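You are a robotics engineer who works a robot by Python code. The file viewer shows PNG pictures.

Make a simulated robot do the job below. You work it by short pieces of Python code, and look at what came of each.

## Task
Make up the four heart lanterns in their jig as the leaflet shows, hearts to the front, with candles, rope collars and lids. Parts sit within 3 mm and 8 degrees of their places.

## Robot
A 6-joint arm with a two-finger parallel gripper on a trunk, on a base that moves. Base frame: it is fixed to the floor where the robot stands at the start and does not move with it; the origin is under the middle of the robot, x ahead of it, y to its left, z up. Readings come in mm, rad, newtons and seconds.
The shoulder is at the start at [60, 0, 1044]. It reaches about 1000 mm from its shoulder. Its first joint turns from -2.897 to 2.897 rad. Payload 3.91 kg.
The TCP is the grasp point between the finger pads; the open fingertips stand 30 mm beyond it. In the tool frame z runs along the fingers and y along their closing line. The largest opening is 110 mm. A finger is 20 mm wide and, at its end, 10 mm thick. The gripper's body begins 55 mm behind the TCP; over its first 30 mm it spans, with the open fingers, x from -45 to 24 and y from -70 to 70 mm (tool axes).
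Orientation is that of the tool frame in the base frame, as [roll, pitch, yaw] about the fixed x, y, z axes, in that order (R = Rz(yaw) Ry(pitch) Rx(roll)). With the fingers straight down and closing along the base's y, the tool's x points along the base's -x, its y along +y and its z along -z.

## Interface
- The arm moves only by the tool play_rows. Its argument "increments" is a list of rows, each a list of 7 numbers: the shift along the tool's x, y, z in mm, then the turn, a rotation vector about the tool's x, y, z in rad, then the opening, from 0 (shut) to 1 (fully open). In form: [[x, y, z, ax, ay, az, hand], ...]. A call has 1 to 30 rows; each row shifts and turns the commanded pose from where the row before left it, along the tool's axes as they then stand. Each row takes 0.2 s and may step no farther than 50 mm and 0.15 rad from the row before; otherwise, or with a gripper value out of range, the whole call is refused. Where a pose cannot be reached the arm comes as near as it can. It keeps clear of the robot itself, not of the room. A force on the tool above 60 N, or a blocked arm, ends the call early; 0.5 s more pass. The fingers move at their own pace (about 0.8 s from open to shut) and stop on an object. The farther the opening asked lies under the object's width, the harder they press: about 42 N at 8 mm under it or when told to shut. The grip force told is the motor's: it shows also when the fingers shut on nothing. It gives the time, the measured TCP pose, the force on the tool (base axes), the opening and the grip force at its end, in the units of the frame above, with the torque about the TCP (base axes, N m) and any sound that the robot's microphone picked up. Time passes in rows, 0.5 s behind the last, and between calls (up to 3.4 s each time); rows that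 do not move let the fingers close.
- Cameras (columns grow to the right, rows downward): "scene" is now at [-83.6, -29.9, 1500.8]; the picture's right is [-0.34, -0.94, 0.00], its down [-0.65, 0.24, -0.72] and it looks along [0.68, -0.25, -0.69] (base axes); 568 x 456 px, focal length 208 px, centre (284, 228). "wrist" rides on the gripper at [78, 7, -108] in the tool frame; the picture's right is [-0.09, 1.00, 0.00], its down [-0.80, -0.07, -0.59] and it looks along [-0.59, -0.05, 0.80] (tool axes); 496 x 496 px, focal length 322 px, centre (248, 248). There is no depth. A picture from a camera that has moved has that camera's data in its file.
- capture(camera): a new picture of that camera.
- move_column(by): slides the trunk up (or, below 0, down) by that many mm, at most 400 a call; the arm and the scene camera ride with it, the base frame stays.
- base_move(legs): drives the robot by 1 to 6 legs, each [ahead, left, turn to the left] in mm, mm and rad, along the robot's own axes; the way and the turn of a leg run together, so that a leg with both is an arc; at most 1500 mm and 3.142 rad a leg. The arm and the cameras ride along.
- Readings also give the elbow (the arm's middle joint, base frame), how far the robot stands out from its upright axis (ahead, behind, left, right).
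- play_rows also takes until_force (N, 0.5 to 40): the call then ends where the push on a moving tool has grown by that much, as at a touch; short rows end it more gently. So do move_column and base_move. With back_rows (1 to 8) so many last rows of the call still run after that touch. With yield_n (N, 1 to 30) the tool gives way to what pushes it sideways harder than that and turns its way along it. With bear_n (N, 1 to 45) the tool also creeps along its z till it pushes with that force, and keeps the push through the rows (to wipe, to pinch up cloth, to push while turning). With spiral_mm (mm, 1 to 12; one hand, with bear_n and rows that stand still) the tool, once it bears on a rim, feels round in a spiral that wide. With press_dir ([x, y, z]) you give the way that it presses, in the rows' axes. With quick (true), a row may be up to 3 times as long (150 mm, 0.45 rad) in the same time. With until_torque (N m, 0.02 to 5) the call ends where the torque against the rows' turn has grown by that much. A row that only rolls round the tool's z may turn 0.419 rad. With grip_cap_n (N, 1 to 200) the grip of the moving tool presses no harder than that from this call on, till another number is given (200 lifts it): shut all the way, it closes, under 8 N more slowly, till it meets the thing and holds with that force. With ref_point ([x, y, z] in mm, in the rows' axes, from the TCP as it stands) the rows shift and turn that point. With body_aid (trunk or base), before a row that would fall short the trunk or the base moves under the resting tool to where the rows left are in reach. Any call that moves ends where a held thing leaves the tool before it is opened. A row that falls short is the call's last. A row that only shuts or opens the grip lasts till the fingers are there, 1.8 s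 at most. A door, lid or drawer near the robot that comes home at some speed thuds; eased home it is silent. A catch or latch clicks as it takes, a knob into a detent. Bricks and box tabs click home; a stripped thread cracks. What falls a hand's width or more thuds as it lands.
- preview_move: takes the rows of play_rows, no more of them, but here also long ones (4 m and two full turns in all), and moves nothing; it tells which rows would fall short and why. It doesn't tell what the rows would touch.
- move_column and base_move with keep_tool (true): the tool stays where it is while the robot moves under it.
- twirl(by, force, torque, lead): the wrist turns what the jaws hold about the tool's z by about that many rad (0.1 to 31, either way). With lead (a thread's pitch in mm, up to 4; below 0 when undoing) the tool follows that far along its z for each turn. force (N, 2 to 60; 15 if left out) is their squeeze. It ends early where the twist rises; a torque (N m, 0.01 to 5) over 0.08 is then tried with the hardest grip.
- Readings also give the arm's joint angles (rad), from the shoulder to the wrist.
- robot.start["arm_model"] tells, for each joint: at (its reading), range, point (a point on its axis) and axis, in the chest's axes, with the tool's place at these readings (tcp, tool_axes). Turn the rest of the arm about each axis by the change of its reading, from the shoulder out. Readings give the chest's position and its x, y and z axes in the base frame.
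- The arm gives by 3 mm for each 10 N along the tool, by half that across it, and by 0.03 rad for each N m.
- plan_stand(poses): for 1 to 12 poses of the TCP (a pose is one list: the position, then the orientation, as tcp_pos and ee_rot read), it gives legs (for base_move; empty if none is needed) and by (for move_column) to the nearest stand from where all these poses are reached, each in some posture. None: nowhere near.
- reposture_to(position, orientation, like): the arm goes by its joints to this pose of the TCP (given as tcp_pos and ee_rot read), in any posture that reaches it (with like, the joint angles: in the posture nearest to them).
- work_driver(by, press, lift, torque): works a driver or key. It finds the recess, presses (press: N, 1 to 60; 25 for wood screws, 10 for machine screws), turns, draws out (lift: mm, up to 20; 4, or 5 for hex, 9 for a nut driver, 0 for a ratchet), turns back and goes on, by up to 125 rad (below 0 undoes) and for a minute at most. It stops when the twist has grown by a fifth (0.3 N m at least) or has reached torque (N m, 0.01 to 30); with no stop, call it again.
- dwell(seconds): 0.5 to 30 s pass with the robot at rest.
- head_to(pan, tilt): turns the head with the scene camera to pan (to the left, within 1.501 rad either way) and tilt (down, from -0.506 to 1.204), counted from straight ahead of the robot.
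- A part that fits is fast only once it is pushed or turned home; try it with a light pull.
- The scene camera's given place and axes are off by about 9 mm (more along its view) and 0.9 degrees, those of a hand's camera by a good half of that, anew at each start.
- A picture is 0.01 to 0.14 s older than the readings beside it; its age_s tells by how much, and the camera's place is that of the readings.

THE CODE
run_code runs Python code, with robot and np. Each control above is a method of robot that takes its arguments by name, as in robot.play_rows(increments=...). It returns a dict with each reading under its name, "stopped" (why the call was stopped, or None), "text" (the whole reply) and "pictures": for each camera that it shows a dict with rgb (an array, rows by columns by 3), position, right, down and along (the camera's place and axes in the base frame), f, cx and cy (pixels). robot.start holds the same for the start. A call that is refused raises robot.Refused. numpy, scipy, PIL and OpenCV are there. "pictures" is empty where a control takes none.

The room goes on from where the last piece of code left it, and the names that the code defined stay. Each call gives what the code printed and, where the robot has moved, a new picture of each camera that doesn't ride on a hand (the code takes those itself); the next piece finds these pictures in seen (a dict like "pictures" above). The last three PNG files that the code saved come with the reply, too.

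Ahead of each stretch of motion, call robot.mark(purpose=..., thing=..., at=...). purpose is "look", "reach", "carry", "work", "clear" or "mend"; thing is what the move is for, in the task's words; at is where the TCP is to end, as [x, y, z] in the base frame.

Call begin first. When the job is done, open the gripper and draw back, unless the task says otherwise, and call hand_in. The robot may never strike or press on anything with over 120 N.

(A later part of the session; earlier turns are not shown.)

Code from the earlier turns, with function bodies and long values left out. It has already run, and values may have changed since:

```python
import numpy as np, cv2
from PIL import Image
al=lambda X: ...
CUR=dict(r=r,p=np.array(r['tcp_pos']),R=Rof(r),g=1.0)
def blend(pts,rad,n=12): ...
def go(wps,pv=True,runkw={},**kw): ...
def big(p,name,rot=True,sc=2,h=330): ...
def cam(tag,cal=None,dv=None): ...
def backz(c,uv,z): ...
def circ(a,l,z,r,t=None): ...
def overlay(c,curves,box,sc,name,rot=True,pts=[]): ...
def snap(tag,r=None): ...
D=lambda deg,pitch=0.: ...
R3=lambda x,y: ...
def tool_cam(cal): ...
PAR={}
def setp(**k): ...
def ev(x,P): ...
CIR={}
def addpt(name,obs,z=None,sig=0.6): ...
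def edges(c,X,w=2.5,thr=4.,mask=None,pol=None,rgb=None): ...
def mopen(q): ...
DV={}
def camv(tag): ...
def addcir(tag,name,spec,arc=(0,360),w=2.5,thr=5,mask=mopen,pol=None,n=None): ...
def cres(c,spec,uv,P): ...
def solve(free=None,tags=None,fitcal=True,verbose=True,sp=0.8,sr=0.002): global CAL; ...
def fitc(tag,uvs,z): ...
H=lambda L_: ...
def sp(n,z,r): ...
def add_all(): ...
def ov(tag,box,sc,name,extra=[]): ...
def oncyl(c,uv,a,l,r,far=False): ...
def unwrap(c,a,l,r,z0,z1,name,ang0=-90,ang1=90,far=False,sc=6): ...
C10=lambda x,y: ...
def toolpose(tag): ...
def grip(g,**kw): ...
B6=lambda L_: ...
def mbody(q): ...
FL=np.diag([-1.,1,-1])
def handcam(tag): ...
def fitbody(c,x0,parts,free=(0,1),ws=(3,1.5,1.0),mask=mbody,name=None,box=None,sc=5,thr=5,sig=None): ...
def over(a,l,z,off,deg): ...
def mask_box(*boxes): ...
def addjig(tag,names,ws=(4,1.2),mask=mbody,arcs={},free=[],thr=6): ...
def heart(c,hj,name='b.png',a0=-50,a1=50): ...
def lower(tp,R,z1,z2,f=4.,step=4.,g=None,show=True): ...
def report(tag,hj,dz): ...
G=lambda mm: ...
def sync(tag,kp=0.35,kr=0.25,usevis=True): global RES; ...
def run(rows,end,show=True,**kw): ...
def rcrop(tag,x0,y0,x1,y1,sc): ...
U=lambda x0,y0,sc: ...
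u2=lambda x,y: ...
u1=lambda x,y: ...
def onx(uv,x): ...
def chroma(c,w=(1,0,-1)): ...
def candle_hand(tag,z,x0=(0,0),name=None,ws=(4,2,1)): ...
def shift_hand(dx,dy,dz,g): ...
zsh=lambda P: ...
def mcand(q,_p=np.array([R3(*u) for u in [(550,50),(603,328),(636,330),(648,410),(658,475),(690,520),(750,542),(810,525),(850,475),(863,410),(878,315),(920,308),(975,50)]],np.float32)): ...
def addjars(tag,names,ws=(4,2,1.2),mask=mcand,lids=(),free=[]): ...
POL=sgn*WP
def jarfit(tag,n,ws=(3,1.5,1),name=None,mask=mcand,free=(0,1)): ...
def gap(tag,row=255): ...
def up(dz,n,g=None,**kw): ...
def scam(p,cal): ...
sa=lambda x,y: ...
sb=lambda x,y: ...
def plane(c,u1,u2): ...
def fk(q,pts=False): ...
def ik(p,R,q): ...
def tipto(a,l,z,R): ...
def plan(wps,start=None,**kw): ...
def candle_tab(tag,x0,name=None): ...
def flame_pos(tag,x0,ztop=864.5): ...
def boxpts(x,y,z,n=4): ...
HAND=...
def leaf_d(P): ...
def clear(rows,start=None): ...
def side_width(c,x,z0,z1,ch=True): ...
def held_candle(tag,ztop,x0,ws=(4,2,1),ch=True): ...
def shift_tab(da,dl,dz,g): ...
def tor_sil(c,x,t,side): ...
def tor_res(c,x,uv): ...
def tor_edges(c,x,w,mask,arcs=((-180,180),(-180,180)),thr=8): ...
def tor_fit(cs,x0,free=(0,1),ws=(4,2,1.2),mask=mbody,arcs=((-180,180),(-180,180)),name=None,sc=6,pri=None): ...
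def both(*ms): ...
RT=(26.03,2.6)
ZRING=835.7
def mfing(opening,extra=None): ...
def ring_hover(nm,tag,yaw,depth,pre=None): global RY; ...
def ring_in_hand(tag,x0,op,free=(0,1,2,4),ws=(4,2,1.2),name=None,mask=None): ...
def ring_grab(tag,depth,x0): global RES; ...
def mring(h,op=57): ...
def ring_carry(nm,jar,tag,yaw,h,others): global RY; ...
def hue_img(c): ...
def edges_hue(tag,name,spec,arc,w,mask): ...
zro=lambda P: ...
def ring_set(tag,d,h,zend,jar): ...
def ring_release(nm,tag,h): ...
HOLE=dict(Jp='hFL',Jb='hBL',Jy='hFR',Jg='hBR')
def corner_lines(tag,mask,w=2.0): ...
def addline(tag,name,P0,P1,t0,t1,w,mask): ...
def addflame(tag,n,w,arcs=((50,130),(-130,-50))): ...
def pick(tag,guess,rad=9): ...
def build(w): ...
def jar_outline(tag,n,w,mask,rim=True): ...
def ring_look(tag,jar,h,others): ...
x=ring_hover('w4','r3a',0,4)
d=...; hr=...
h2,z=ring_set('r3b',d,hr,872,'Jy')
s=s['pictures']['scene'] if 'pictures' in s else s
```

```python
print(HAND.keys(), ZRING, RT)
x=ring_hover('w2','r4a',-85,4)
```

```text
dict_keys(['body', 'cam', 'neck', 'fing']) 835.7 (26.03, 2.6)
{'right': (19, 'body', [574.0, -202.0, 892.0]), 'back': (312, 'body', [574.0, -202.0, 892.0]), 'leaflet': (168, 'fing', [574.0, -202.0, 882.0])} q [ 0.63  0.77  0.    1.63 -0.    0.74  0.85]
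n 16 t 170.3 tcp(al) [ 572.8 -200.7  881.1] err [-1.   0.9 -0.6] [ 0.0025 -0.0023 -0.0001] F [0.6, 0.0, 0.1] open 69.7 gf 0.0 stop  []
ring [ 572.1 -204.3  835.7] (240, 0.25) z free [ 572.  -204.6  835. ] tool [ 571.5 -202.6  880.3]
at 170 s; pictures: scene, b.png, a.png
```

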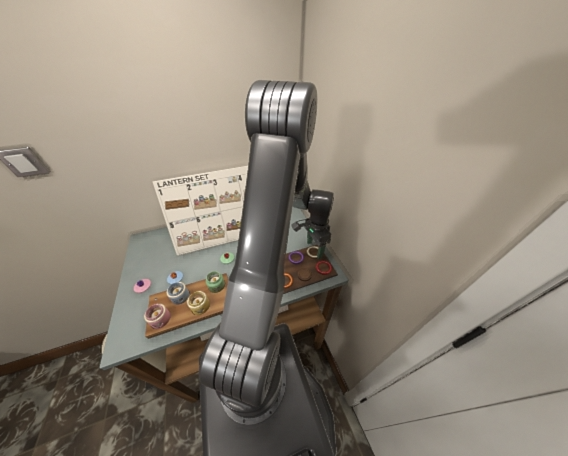

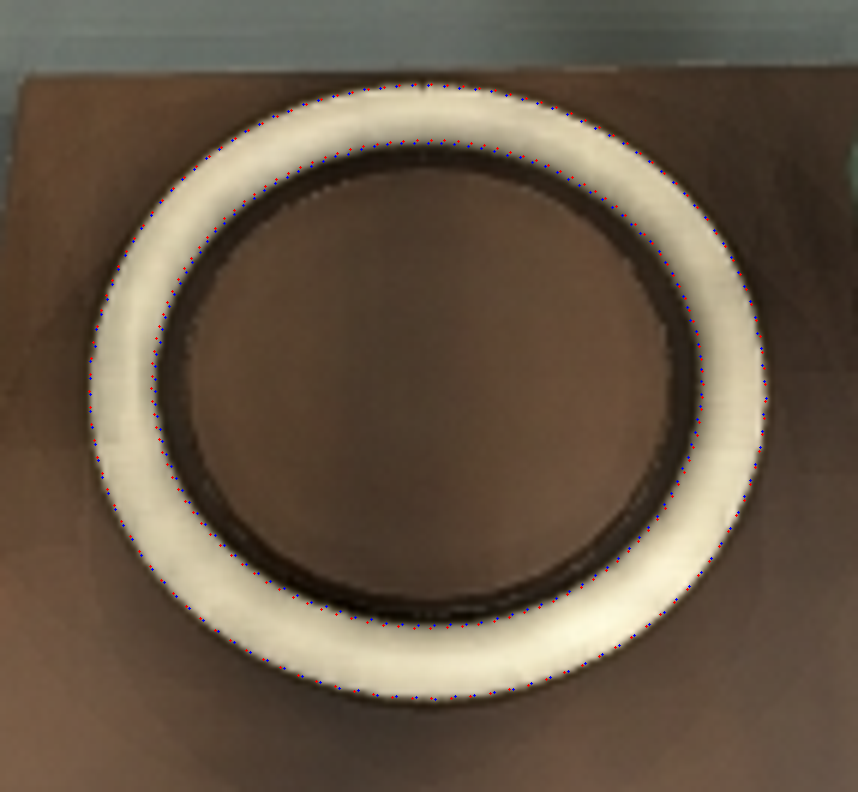

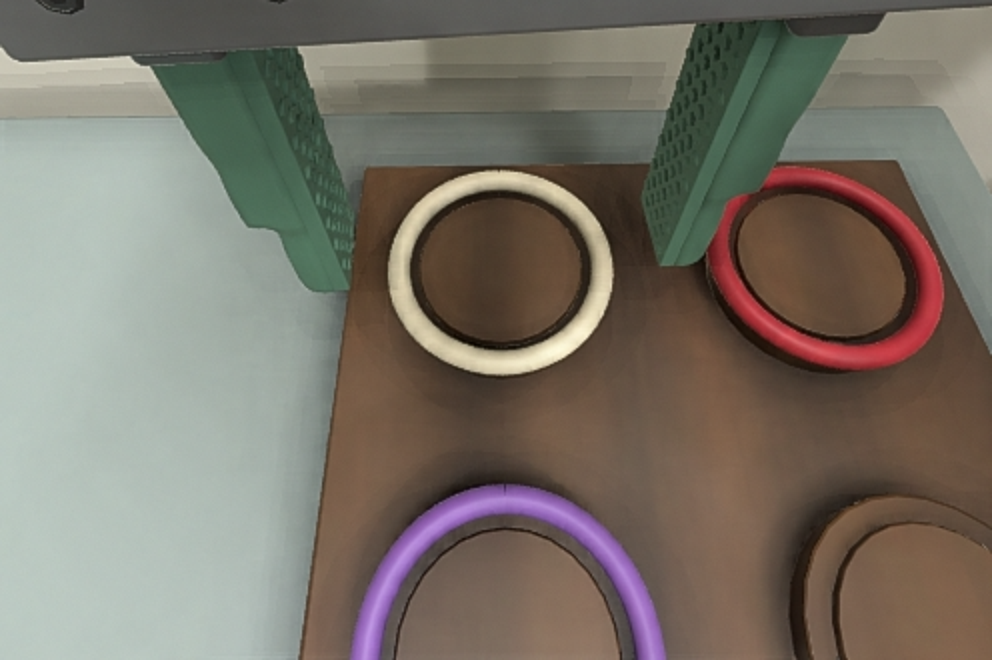

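```python
f=tor_fit(camv('r4a'),(490.3,-204.75,ZRING,*RT),mask=mfing(70),ws=(7,4,2,1.2),arcs=((-180,180),(-180,180))); print('red',f[0][:3].round(1),f[1:])
REDV=f[0][:2].copy(); W2V=x[:2].copy()
hr=ring_grab('r4a',4,x)
if CUR['g']==0: hr,d=ring_carry('white','Jg','r4b',-85,hr,['Jy','Jb'])
```

```text
red [ 489.8 -206.   835.7] (175, 0.25)
 ring in hand [  2.094   0.347 -45.08   26.      2.695] (240, 0.08)
sync [-1.7 -0.1 -1. ] [ 0.0031 -0.0018 -0.0005]
n 3 t 172.0 tcp(al) [ 572.6 -203.5  862. ] err [-0.6 -0.   0.2] [ 0.0001 -0.0037 -0.0001] F [0.9, -0.1, 0.1] open 69.7 gf 0.0 stop  []
 ring in hand [ -0.564   0.644 -26.83   26.      2.694] (240, 0.1)
n 1 t 173.4 tcp(al) [ 572.2 -203.5  861.5] err [-1.   0.  -0.3] [-0.0004 -0.0015 -0.0011] F [-0.5, -0.3, -0.2] open 55.7 gf 11.9 stop  []
 ring in hand [ -0.346  -0.079 -26.153  26.      2.715] (212, 0.12)
sync [-1.2 -0.8  0. ] [ 0.0005 -0.0006 -0.0007]
{'right': (17, 'body', [573.0, -204.0, 879.0]), 'back': (313, 'body', [573.0, -204.0, 879.0]), 'leaflet': (169, 'fing', [573.0, -204.0, 879.0])} q [-0.39  0.43  0.    2.05 -0.    0.66  1.87]
n 13 t 177.2 tcp(al) [549.8 188.  935. ] err [-0.5 -0.1  0.1] [-0.0018 -0.0032 -0.0011] F [0.8, 0.0, -0.2] open 55.7 gf 12.2 stop  []
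 ring in hand [-1.5400e-01 -2.9000e-02 -2.6502e+01  2.6000e+01  2.7150e+00  4.0000e-03
  4.0000e-03] (189, 0.23)
 DV [-1.5805e+00  1.7300e-01  2.7020e-01 -2.5000e-03 -1.6000e-03  8.0000e-04]
 ring [547.7 189.3 908.8] jar [550.4 188. ] (43, 0.39) was [550.3 188.5] tilt [ 2.3 -3.2]
 shift [ 2.63 -1.09]
at 177 s; pictures: scene, b.png, a.png
```

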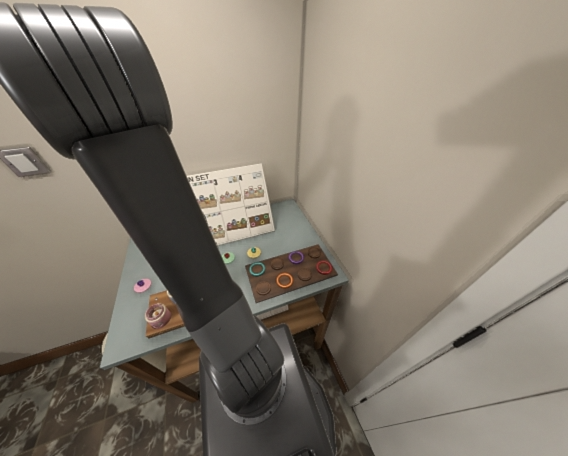

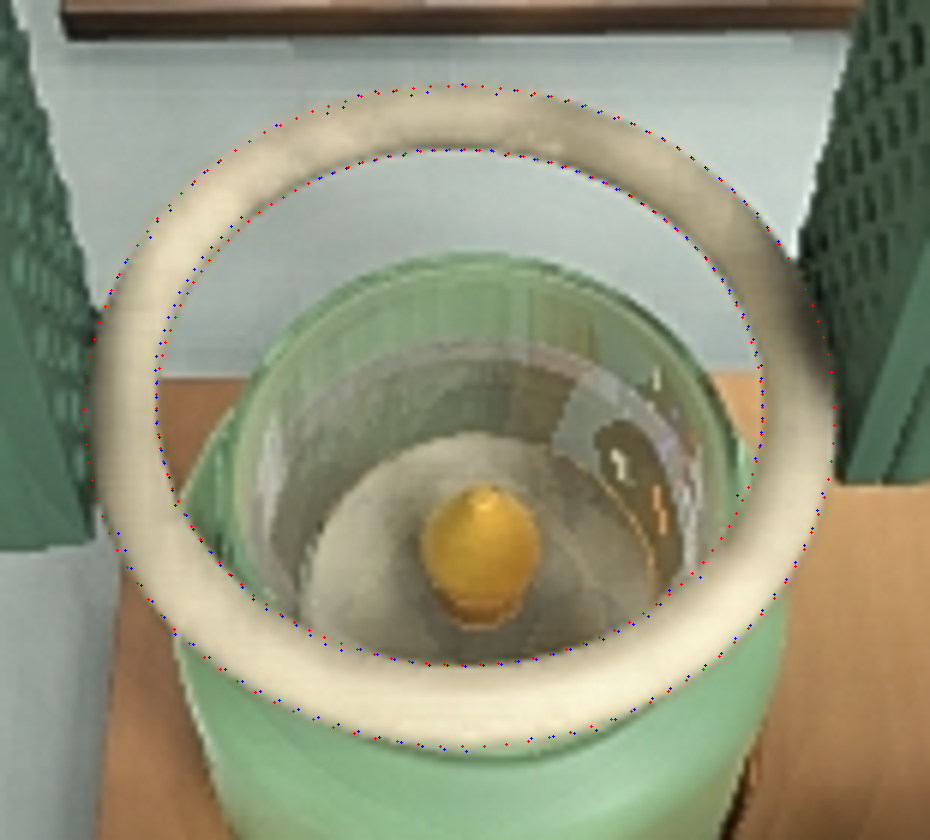

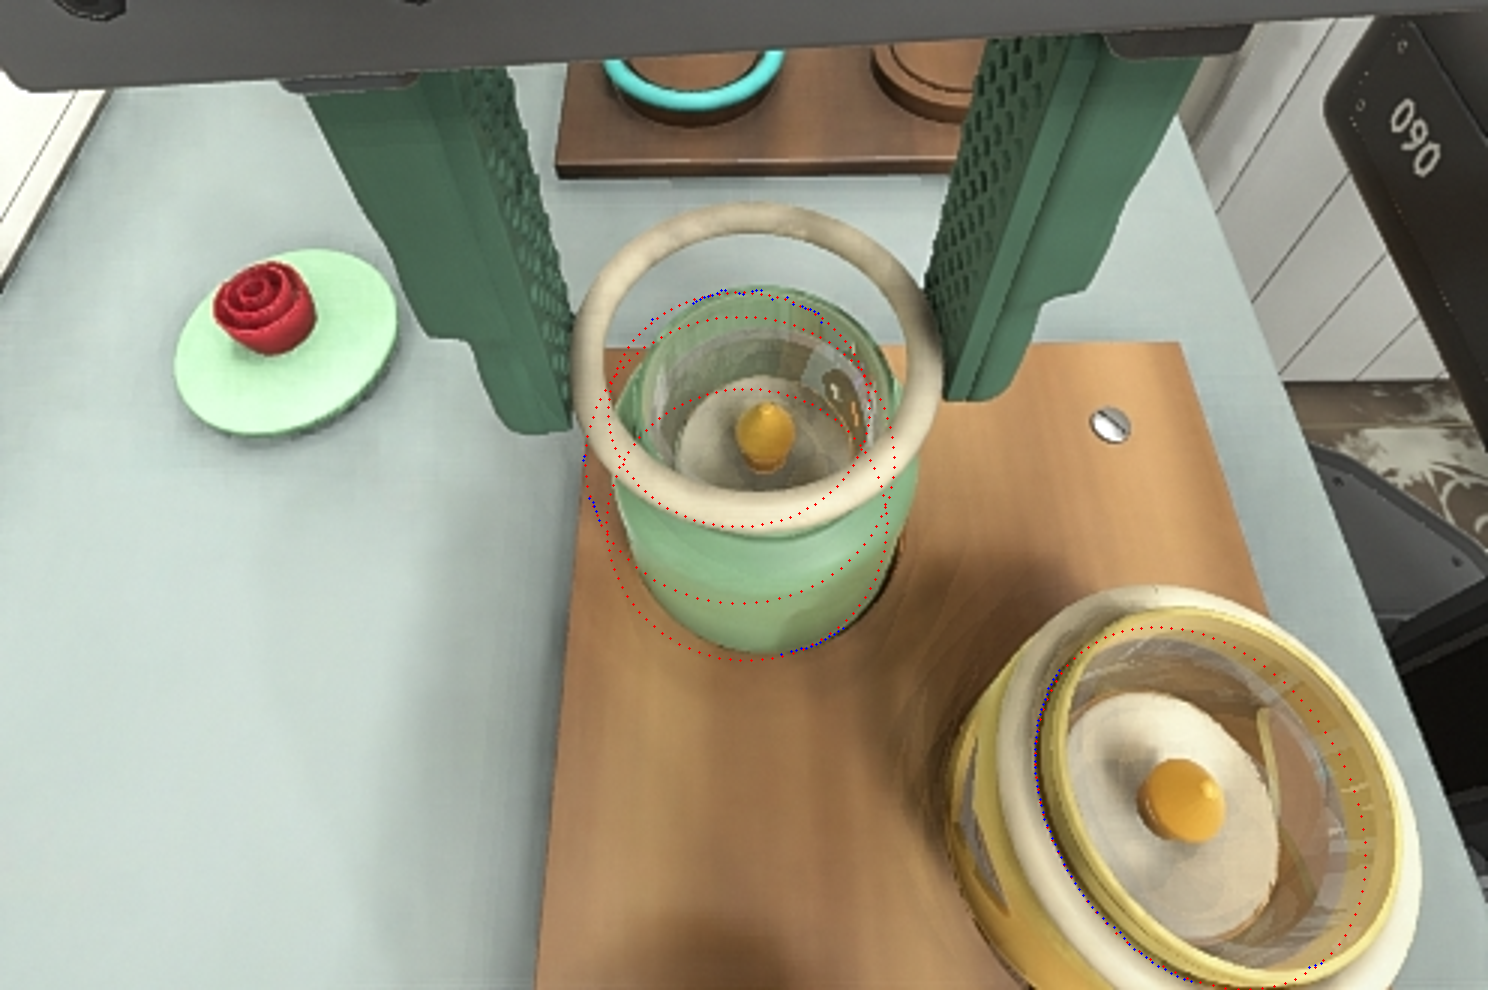

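```python
def ring_look(tag,jar,h,others,dv0=None,fit=True):
    if fit: h=ring_in_hand(tag,list(h[:5])+[0,0],57,free=(0,1,2,5,6),ws=(3,1.5,1.2),name='b.png')
    m=mring(h)
    def once(dv,ws):
        for k in [k for k in CIR if k[0]==tag]: del CIR[k]
        DV[tag]=np.array(dv,float)
        for w in ws:
            for n in others: addcir(tag,n+'in',sp(n,'zr2','ri'),arc=(-100,100),w=w,thr=6,mask=m,pol=POL)
            jar_outline(tag,jar,w,m)
            addcir(tag,'hole',sp(HOLE[jar],'zj','rh'),arc=(-50,50),w=min(w,3),mask=m,thr=8)
            solve(free=[],tags=[tag],fitcal=False,verbose=False)
        c=camv(tag); e=np.concatenate([cres(c,s_,uv,PAR) for (t,n),(s_,uv) in CIR.items() if t==tag])
        return int((abs(e)<0.5).sum()),DV[tag].copy()
    cands=[once([a,l,0,0,0,0],(2.5,1.3,1.0)) for a,l in (dv0 or [(0,0),(2,0),(-2,0),(0,2),(0,-2)])]
    print([(n,v[:3].round(1).tolist()) for n,v in cands]); once(max(cands,key=lambda t:t[0])[1],(1.3,1.0))
    print(' DV',DV[tag].round(4)); old=(PAR[jar+'_a'],PAR[jar+'_l']); c=camv(tag)
    j2=fitbody(c,(*old,PAR['zr2']),[(0,22.1,(120,240)),(-18,28.4,(60,95)),(-18,28.4,(-95,-60))],free=(0,1),ws=(1.2,1.0),mask=m)
    tp_,R_=toolpose(tag); X=al(tp_+R_@FL@h[:3]); print(' ring',X,'jar',j2[0][:2].round(1),j2[1:],'was',np.round(old,1),'tilt',al(R_[:,2]*1000)[:2])
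    ov(tag,(0,0,496,380),3,'a.png'); d=(j2[0][:2]+np.array(old))/2-X[:2]; print(' shift',d.round(2)); return h,d
hr,d=ring_look('r4b','Jg',hr,['Jy','Jb'],dv0=[(0,0),(2,0),(3,0),(2,1.5),(2,-1.5)],fit=False)
```

```text
[(45, [0.5, -0.7, -1.6]), (109, [2.7, 0.1, -1.2]), (102, [2.8, 0.1, -1.3]), (161, [2.6, 1.5, 0.0]), (63, [2.8, -0.0, 0.5])]
 DV [ 2.5919e+00  1.4628e+00  2.1500e-02 -1.6000e-03  2.0000e-04 -5.4000e-03]
 ring [551.8 190.6 908.6] jar [550.1 188.5] (81, 0.12) was [550.3 188.5] tilt [ 0.5 -2.3]
 shift [-1.62 -2.12]
at 177 s; pictures: a.png
```

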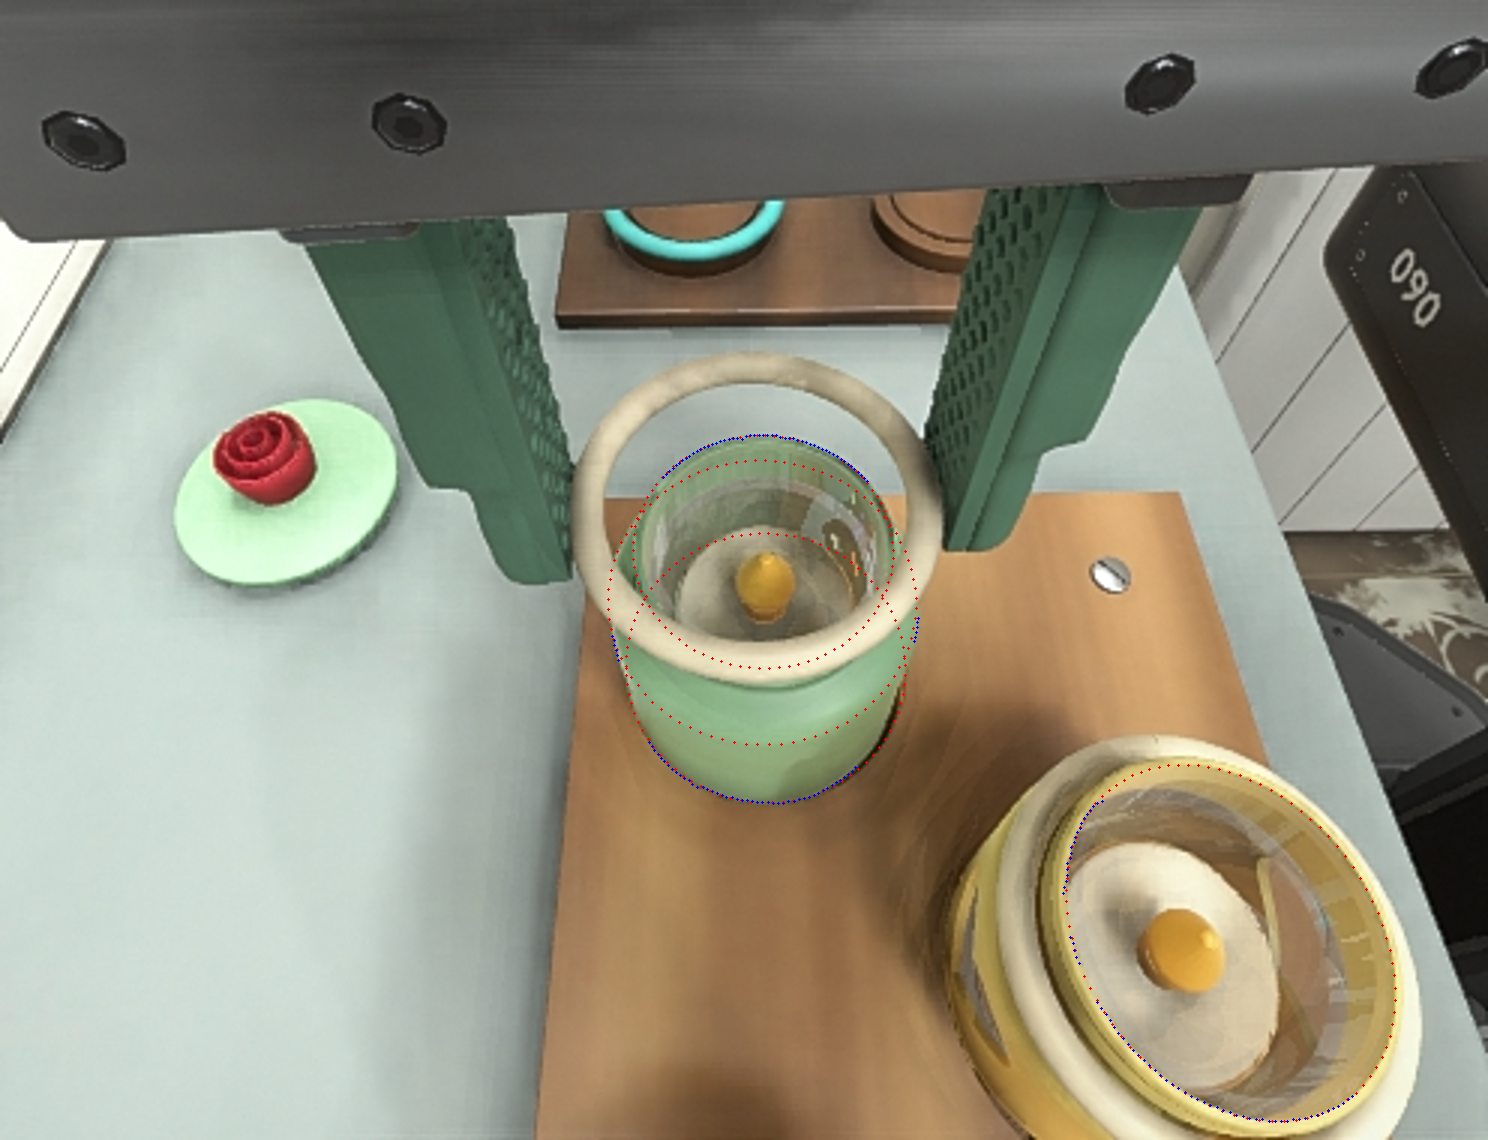

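```python
dp=al(toolpose('r4b')[0]-CUR['p']); print(dp)
h2,z=ring_set('r4b',d-0.2*dp[:2],hr,872,'Jg')
if z<881.5: ring_release('white','r4c',h2)
```

```text
[1.4 2.4 0.2]
sync [1.4 2.4 0.2] [-0.0024  0.0003 -0.0061]
n 11 t 179.7 tcp(al) [549.5 186.2 907.4] err [ 0.1 -0.9  8.9] [-0.0014 -0.0013 -0.0011] F [-0.8, 1.4, 0.1] open 55.7 gf 11.9 stop stopped in row 10: the force on the tool changed by as much as was asked; the commanded po []
 ring in hand [ 1.3600e-01 -3.6000e-02 -2.6361e+01  2.6000e+01  2.7150e+00 -7.0000e-03
  2.4000e-02] (163, 0.23)
 ring z 881.4
n 1 t 180.5 tcp(al) [549.6 184.6 907.3] err [ 0.2 -2.4 -0.1] [-0.0014 -0.0013 -0.0011] F [0.3, -0.2, -0.7] open 69.9 gf 0.0 stop  []
 after release [ -0.57   0.51 -24.25  26.     2.77] (89, 0.27)
sync [ 0.2 -2.   0.1] [-0.0011  0.0004 -0.0002]
at 181 s; pictures: scene, b.png, a.png, c.png
```

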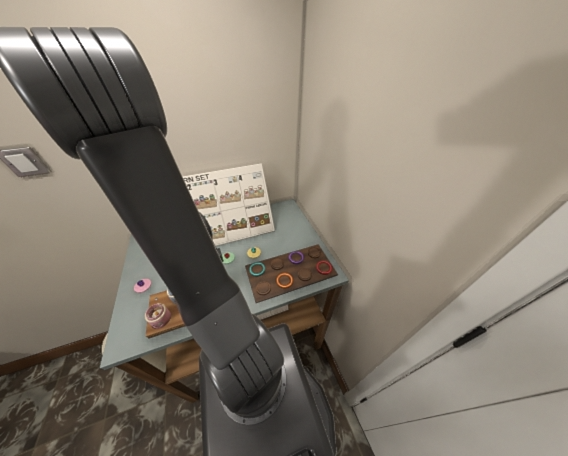

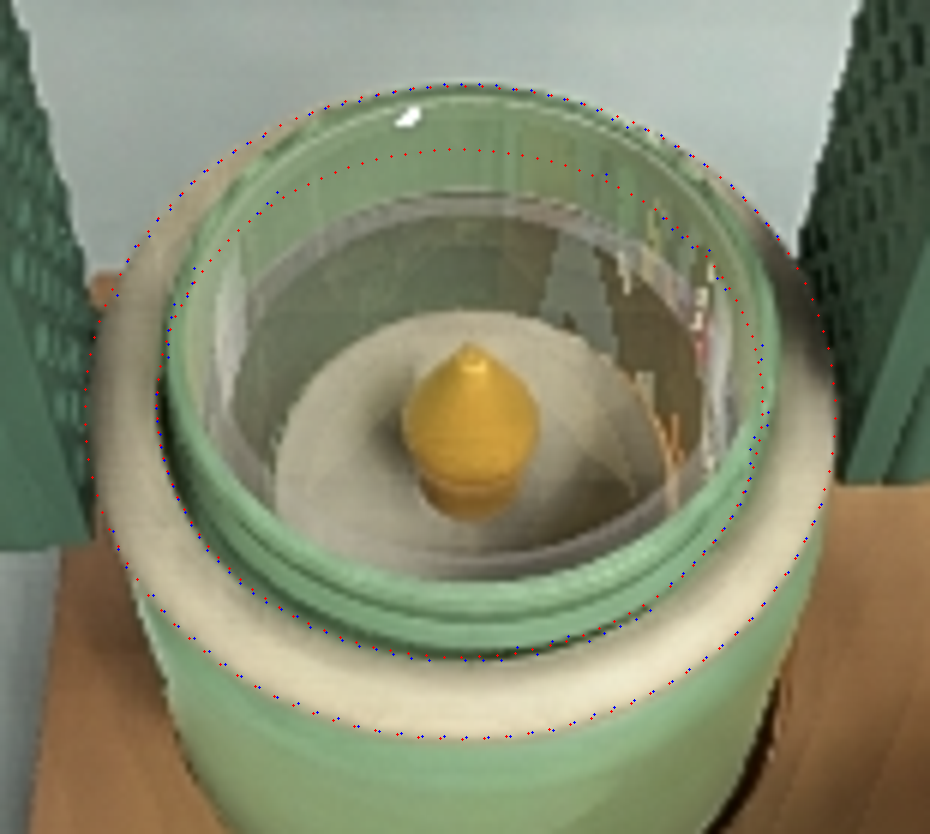

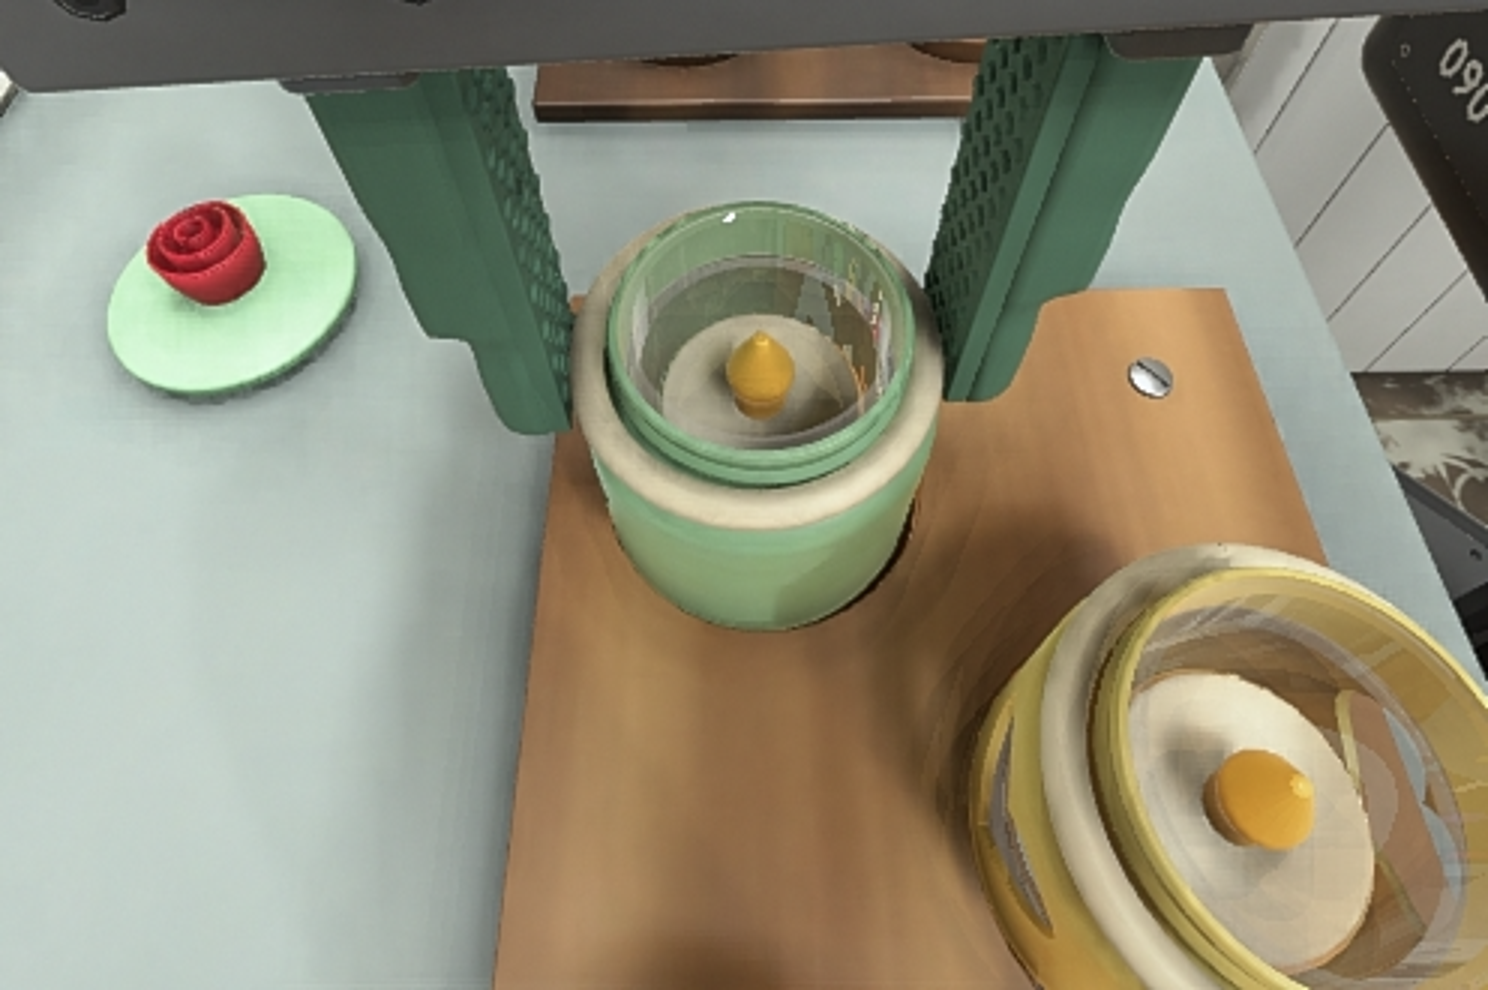

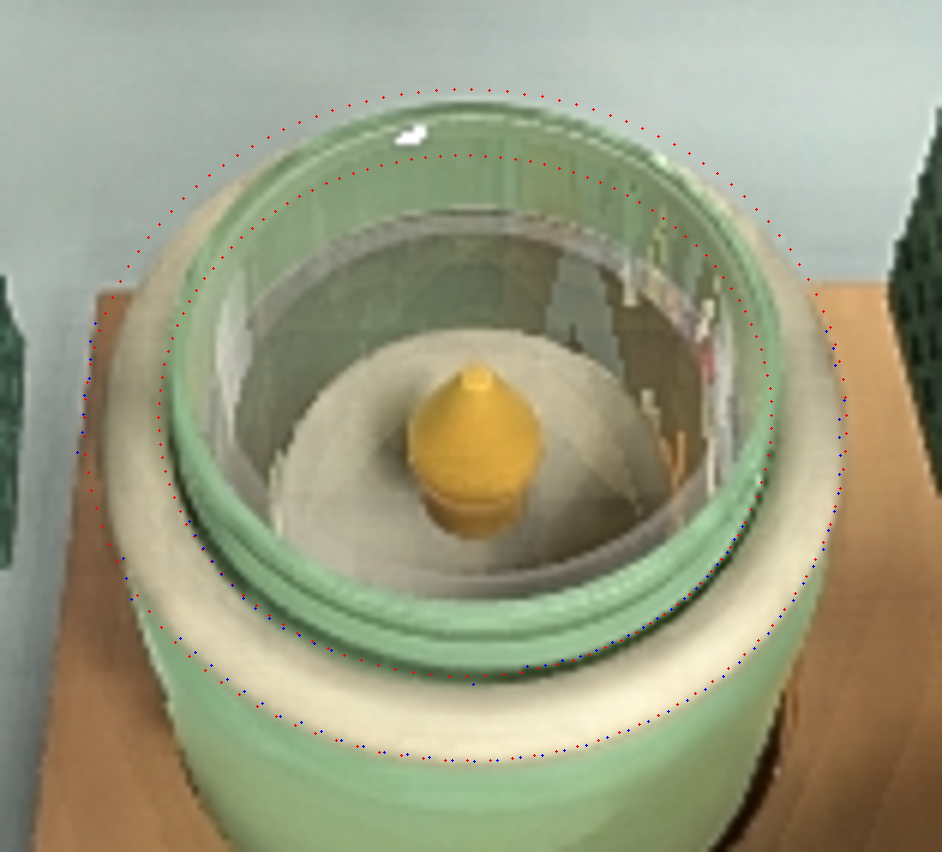

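```python
x=ring_hover('red','r5a',-85,3.4)
```

```text
{'right': (16, 'body', [490.0, -205.0, 893.0]), 'back': (337, 'body', [550.0, 186.0, 924.0]), 'leaflet': (178, 'fing', [550.0, 186.0, 924.0])} q [ 0.76  0.7   0.    1.79 -0.    0.65  0.73]
n 13 t 184.2 tcp(al) [ 490.5 -204.7  882.7] err [0.2 0.  0.4] [ 0.0001  0.0004 -0.0011] F [-0.2, 0.0, -0.3] open 69.9 gf 0.1 stop  []
ring [ 490.7 -206.5  835.7] (232, 0.24) z free [ 490.7 -206.4  836.1] tool [ 490.  -205.2  881.6]
at 184 s; pictures: scene, b.png, a.png
```

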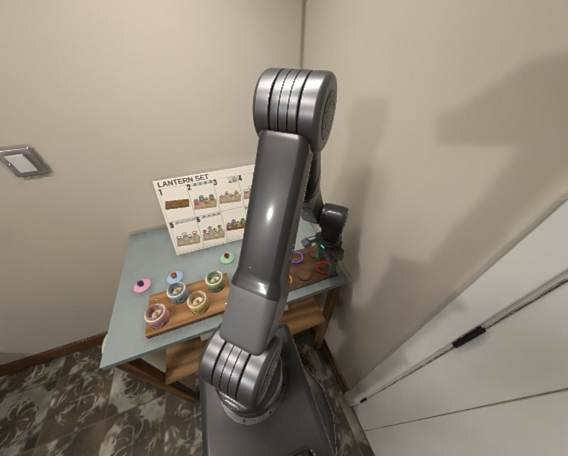

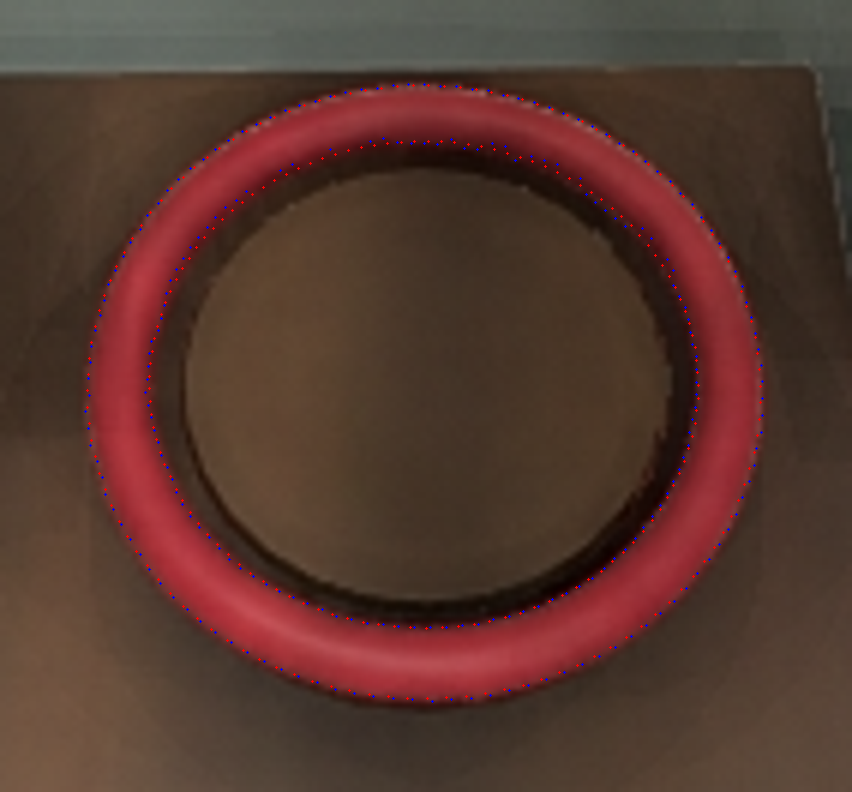

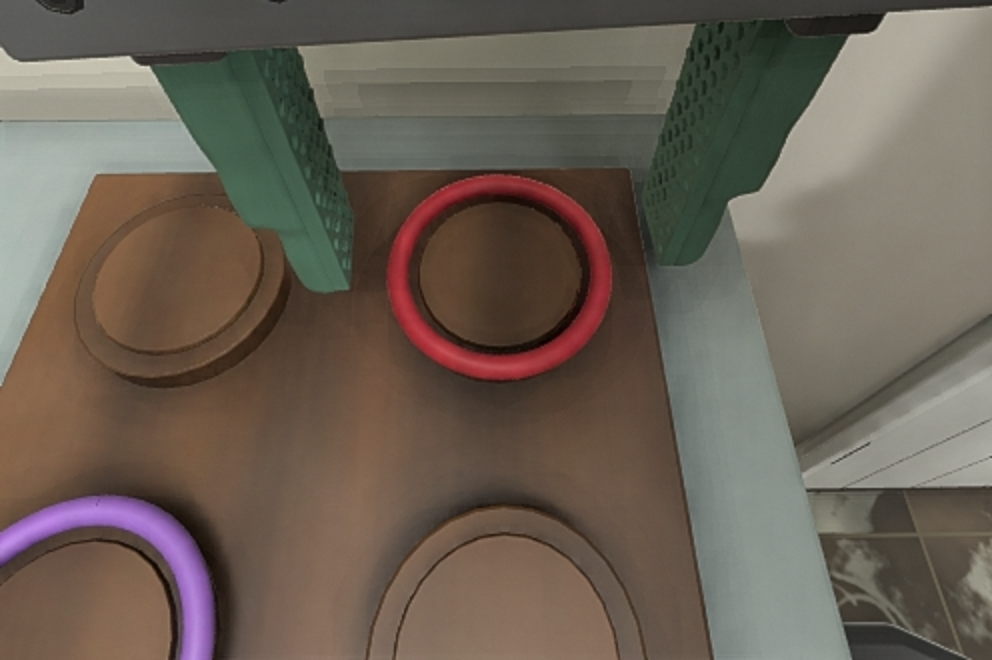

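```python
ring_look.__defaults__=([(0,0),(2.5,1.5),(1.5,0),(0,1.5),(-1.5,0),(0,-1.5),(1.2,1.2),(3,0),(2.5,3)],True)
hr=ring_grab('r5a',3.4,x)
if CUR['g']==0: hr,d=ring_carry('red','Jg','r5b',-85,hr,['Jy','Jb'])
```

```text
ring in hand [  1.149   0.751 -45.408  26.      2.637] (235, 0.18)
sync [-0.1 -0.2 -0.2] [ 0.0004  0.0008 -0.0003]
n 3 t 185.1 tcp(al) [ 491.9 -206.7  863.2] err [ 0.8 -0.7  0.4] [ 0.0001  0.0004 -0.0011] F [0.4, -0.3, -0.9] open 69.9 gf 0.1 stop  []
 ring in hand [ -1.031   0.046 -25.999  26.      2.639] (220, 0.21)
n 1 t 186.5 tcp(al) [ 491.6 -207.2  863.3] err [ 0.6 -1.2  0.5] [ 0.0011 -0.004  -0.0011] F [0.3, -0.2, 1.1] open 56.1 gf 5.8 stop  []
 ring in hand [-8.3800e-01 -1.0000e-03 -2.5923e+01  2.6000e+01  2.6560e+00] (198, 0.21)
sync [ 0.2 -1.3  0.2] [ 0.0016 -0.0035 -0.0004]
{'right': (15, 'body', [491.0, -206.0, 911.0]), 'back': (336, 'body', [550.0, 188.0, 935.0]), 'leaflet': (183, 'fing', [550.0, 188.0, 935.0])} q [-0.39  0.43  0.    2.05 -0.    0.66  1.87]
n 13 t 190.2 tcp(al) [550.6 188.5 935.5] err [0.3 0.9 0.9] [ 0.0011 -0.004  -0.0011] F [0.0, -1.2, 0.5] open 55.6 gf 11.8 stop  []
 ring in hand [-5.4100e-01 -9.8000e-02 -2.6881e+01  2.6000e+01  2.6560e+00  6.0000e-03
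 -2.0000e-03] (205, 0.11)
[(56, [-0.1, 0.7, -0.5]), (140, [2.6, 2.0, -2.0]), (83, [1.9, 1.3, -1.2]), (81, [1.0, 1.6, -1.4]), (74, [-1.7, 0.6, -1.4]), (50, [0.1, -0.0, 0.5]), (74, [2.0, 1.7, -0.9]), (73, [2.7, 0.7, -1.3]), (139, [2.5, 2.0, -2.0])]
 DV [ 2.5420e+00  1.9537e+00 -1.9875e+00 -2.0000e-03  2.1000e-03 -3.1000e-03]
 ring [551.9 190.2 907.9] jar [550.  188.5] (85, 0.17) was [550.3 188.5] tilt [-1.5  0.2]
 shift [-1.74 -1.74]
at 190 s; pictures: scene, b.png, a.png
```

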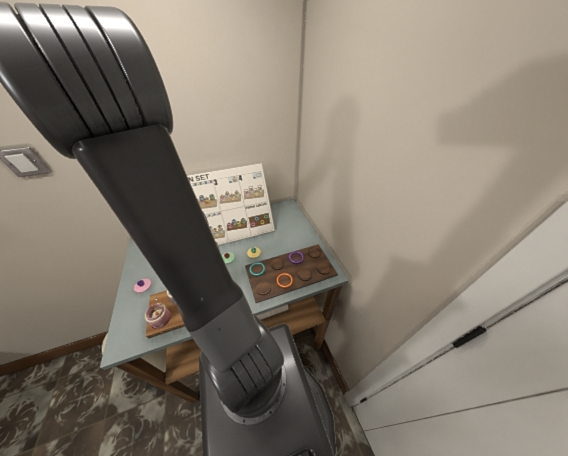

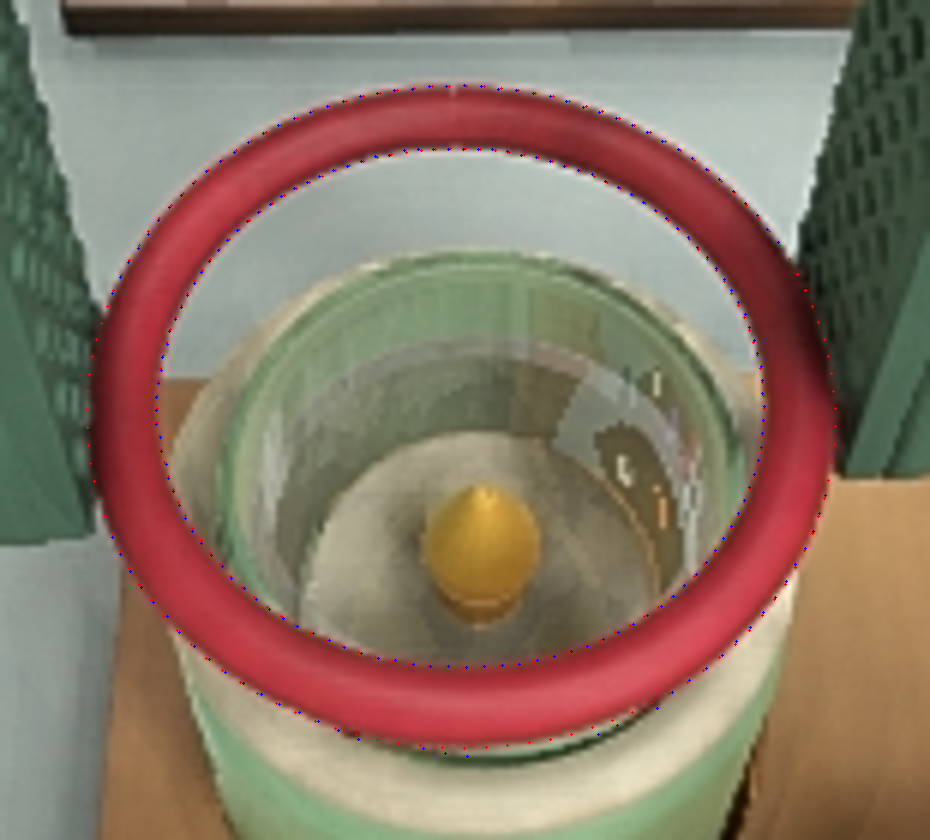

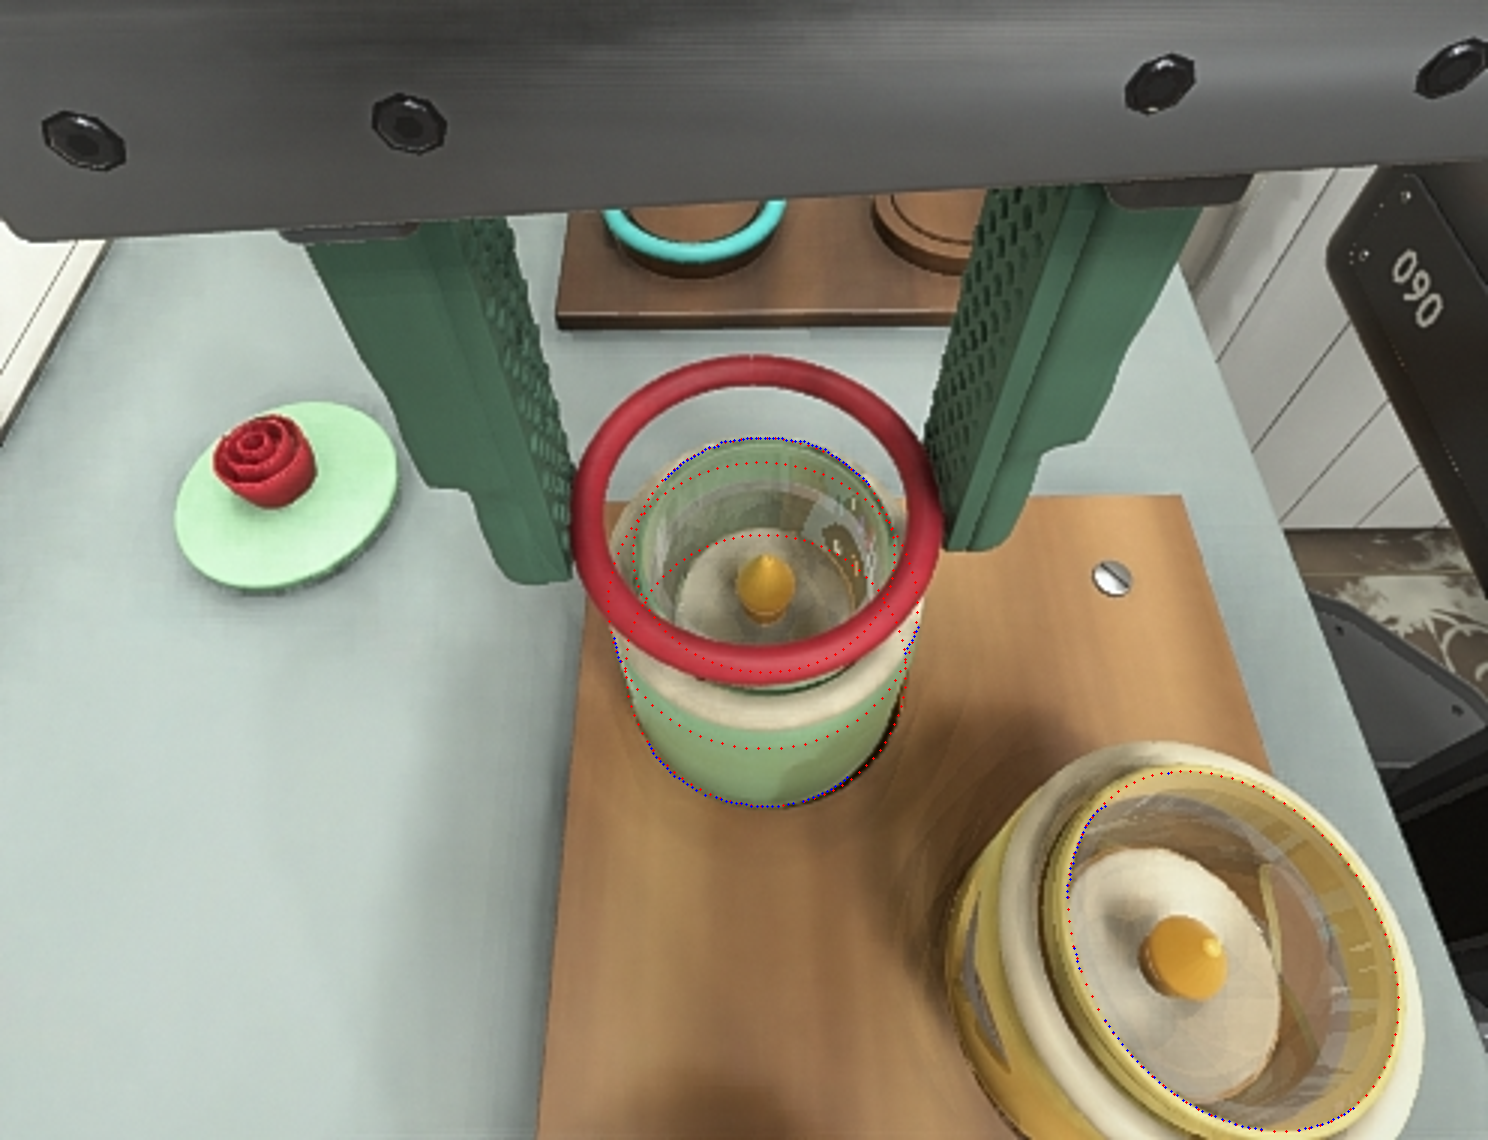

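```python
dp=al(toolpose('r5b')[0]-CUR['p']); print(dp)
h2,z=ring_set('r5b',d-0.2*dp[:2],hr,878,'Jg')
if z<887.0: ring_release('red','r5c',h2)
```

```text
[1.7 2.  0.1]
sync [1.7 2.  0.1] [ 0.0007  0.0014 -0.0035]
n 9 t 192.3 tcp(al) [547.7 186.2 916. ] err [-1.7 -0.6 11.1] [ 0.0008 -0.0049 -0.0011] F [0.8, 0.4, 2.1] open 55.7 gf 11.1 stop stopped in row 8: the force on the tool changed by as much as was asked; the commanded pos []
 ring in hand [-3.4000e-01 -6.8000e-02 -2.7124e+01  2.6000e+01  2.6560e+00  6.0000e-03
 -5.0000e-03] (184, 0.14)
 ring z 888.8
at 192 s; pictures: scene, b.png, a.png
```

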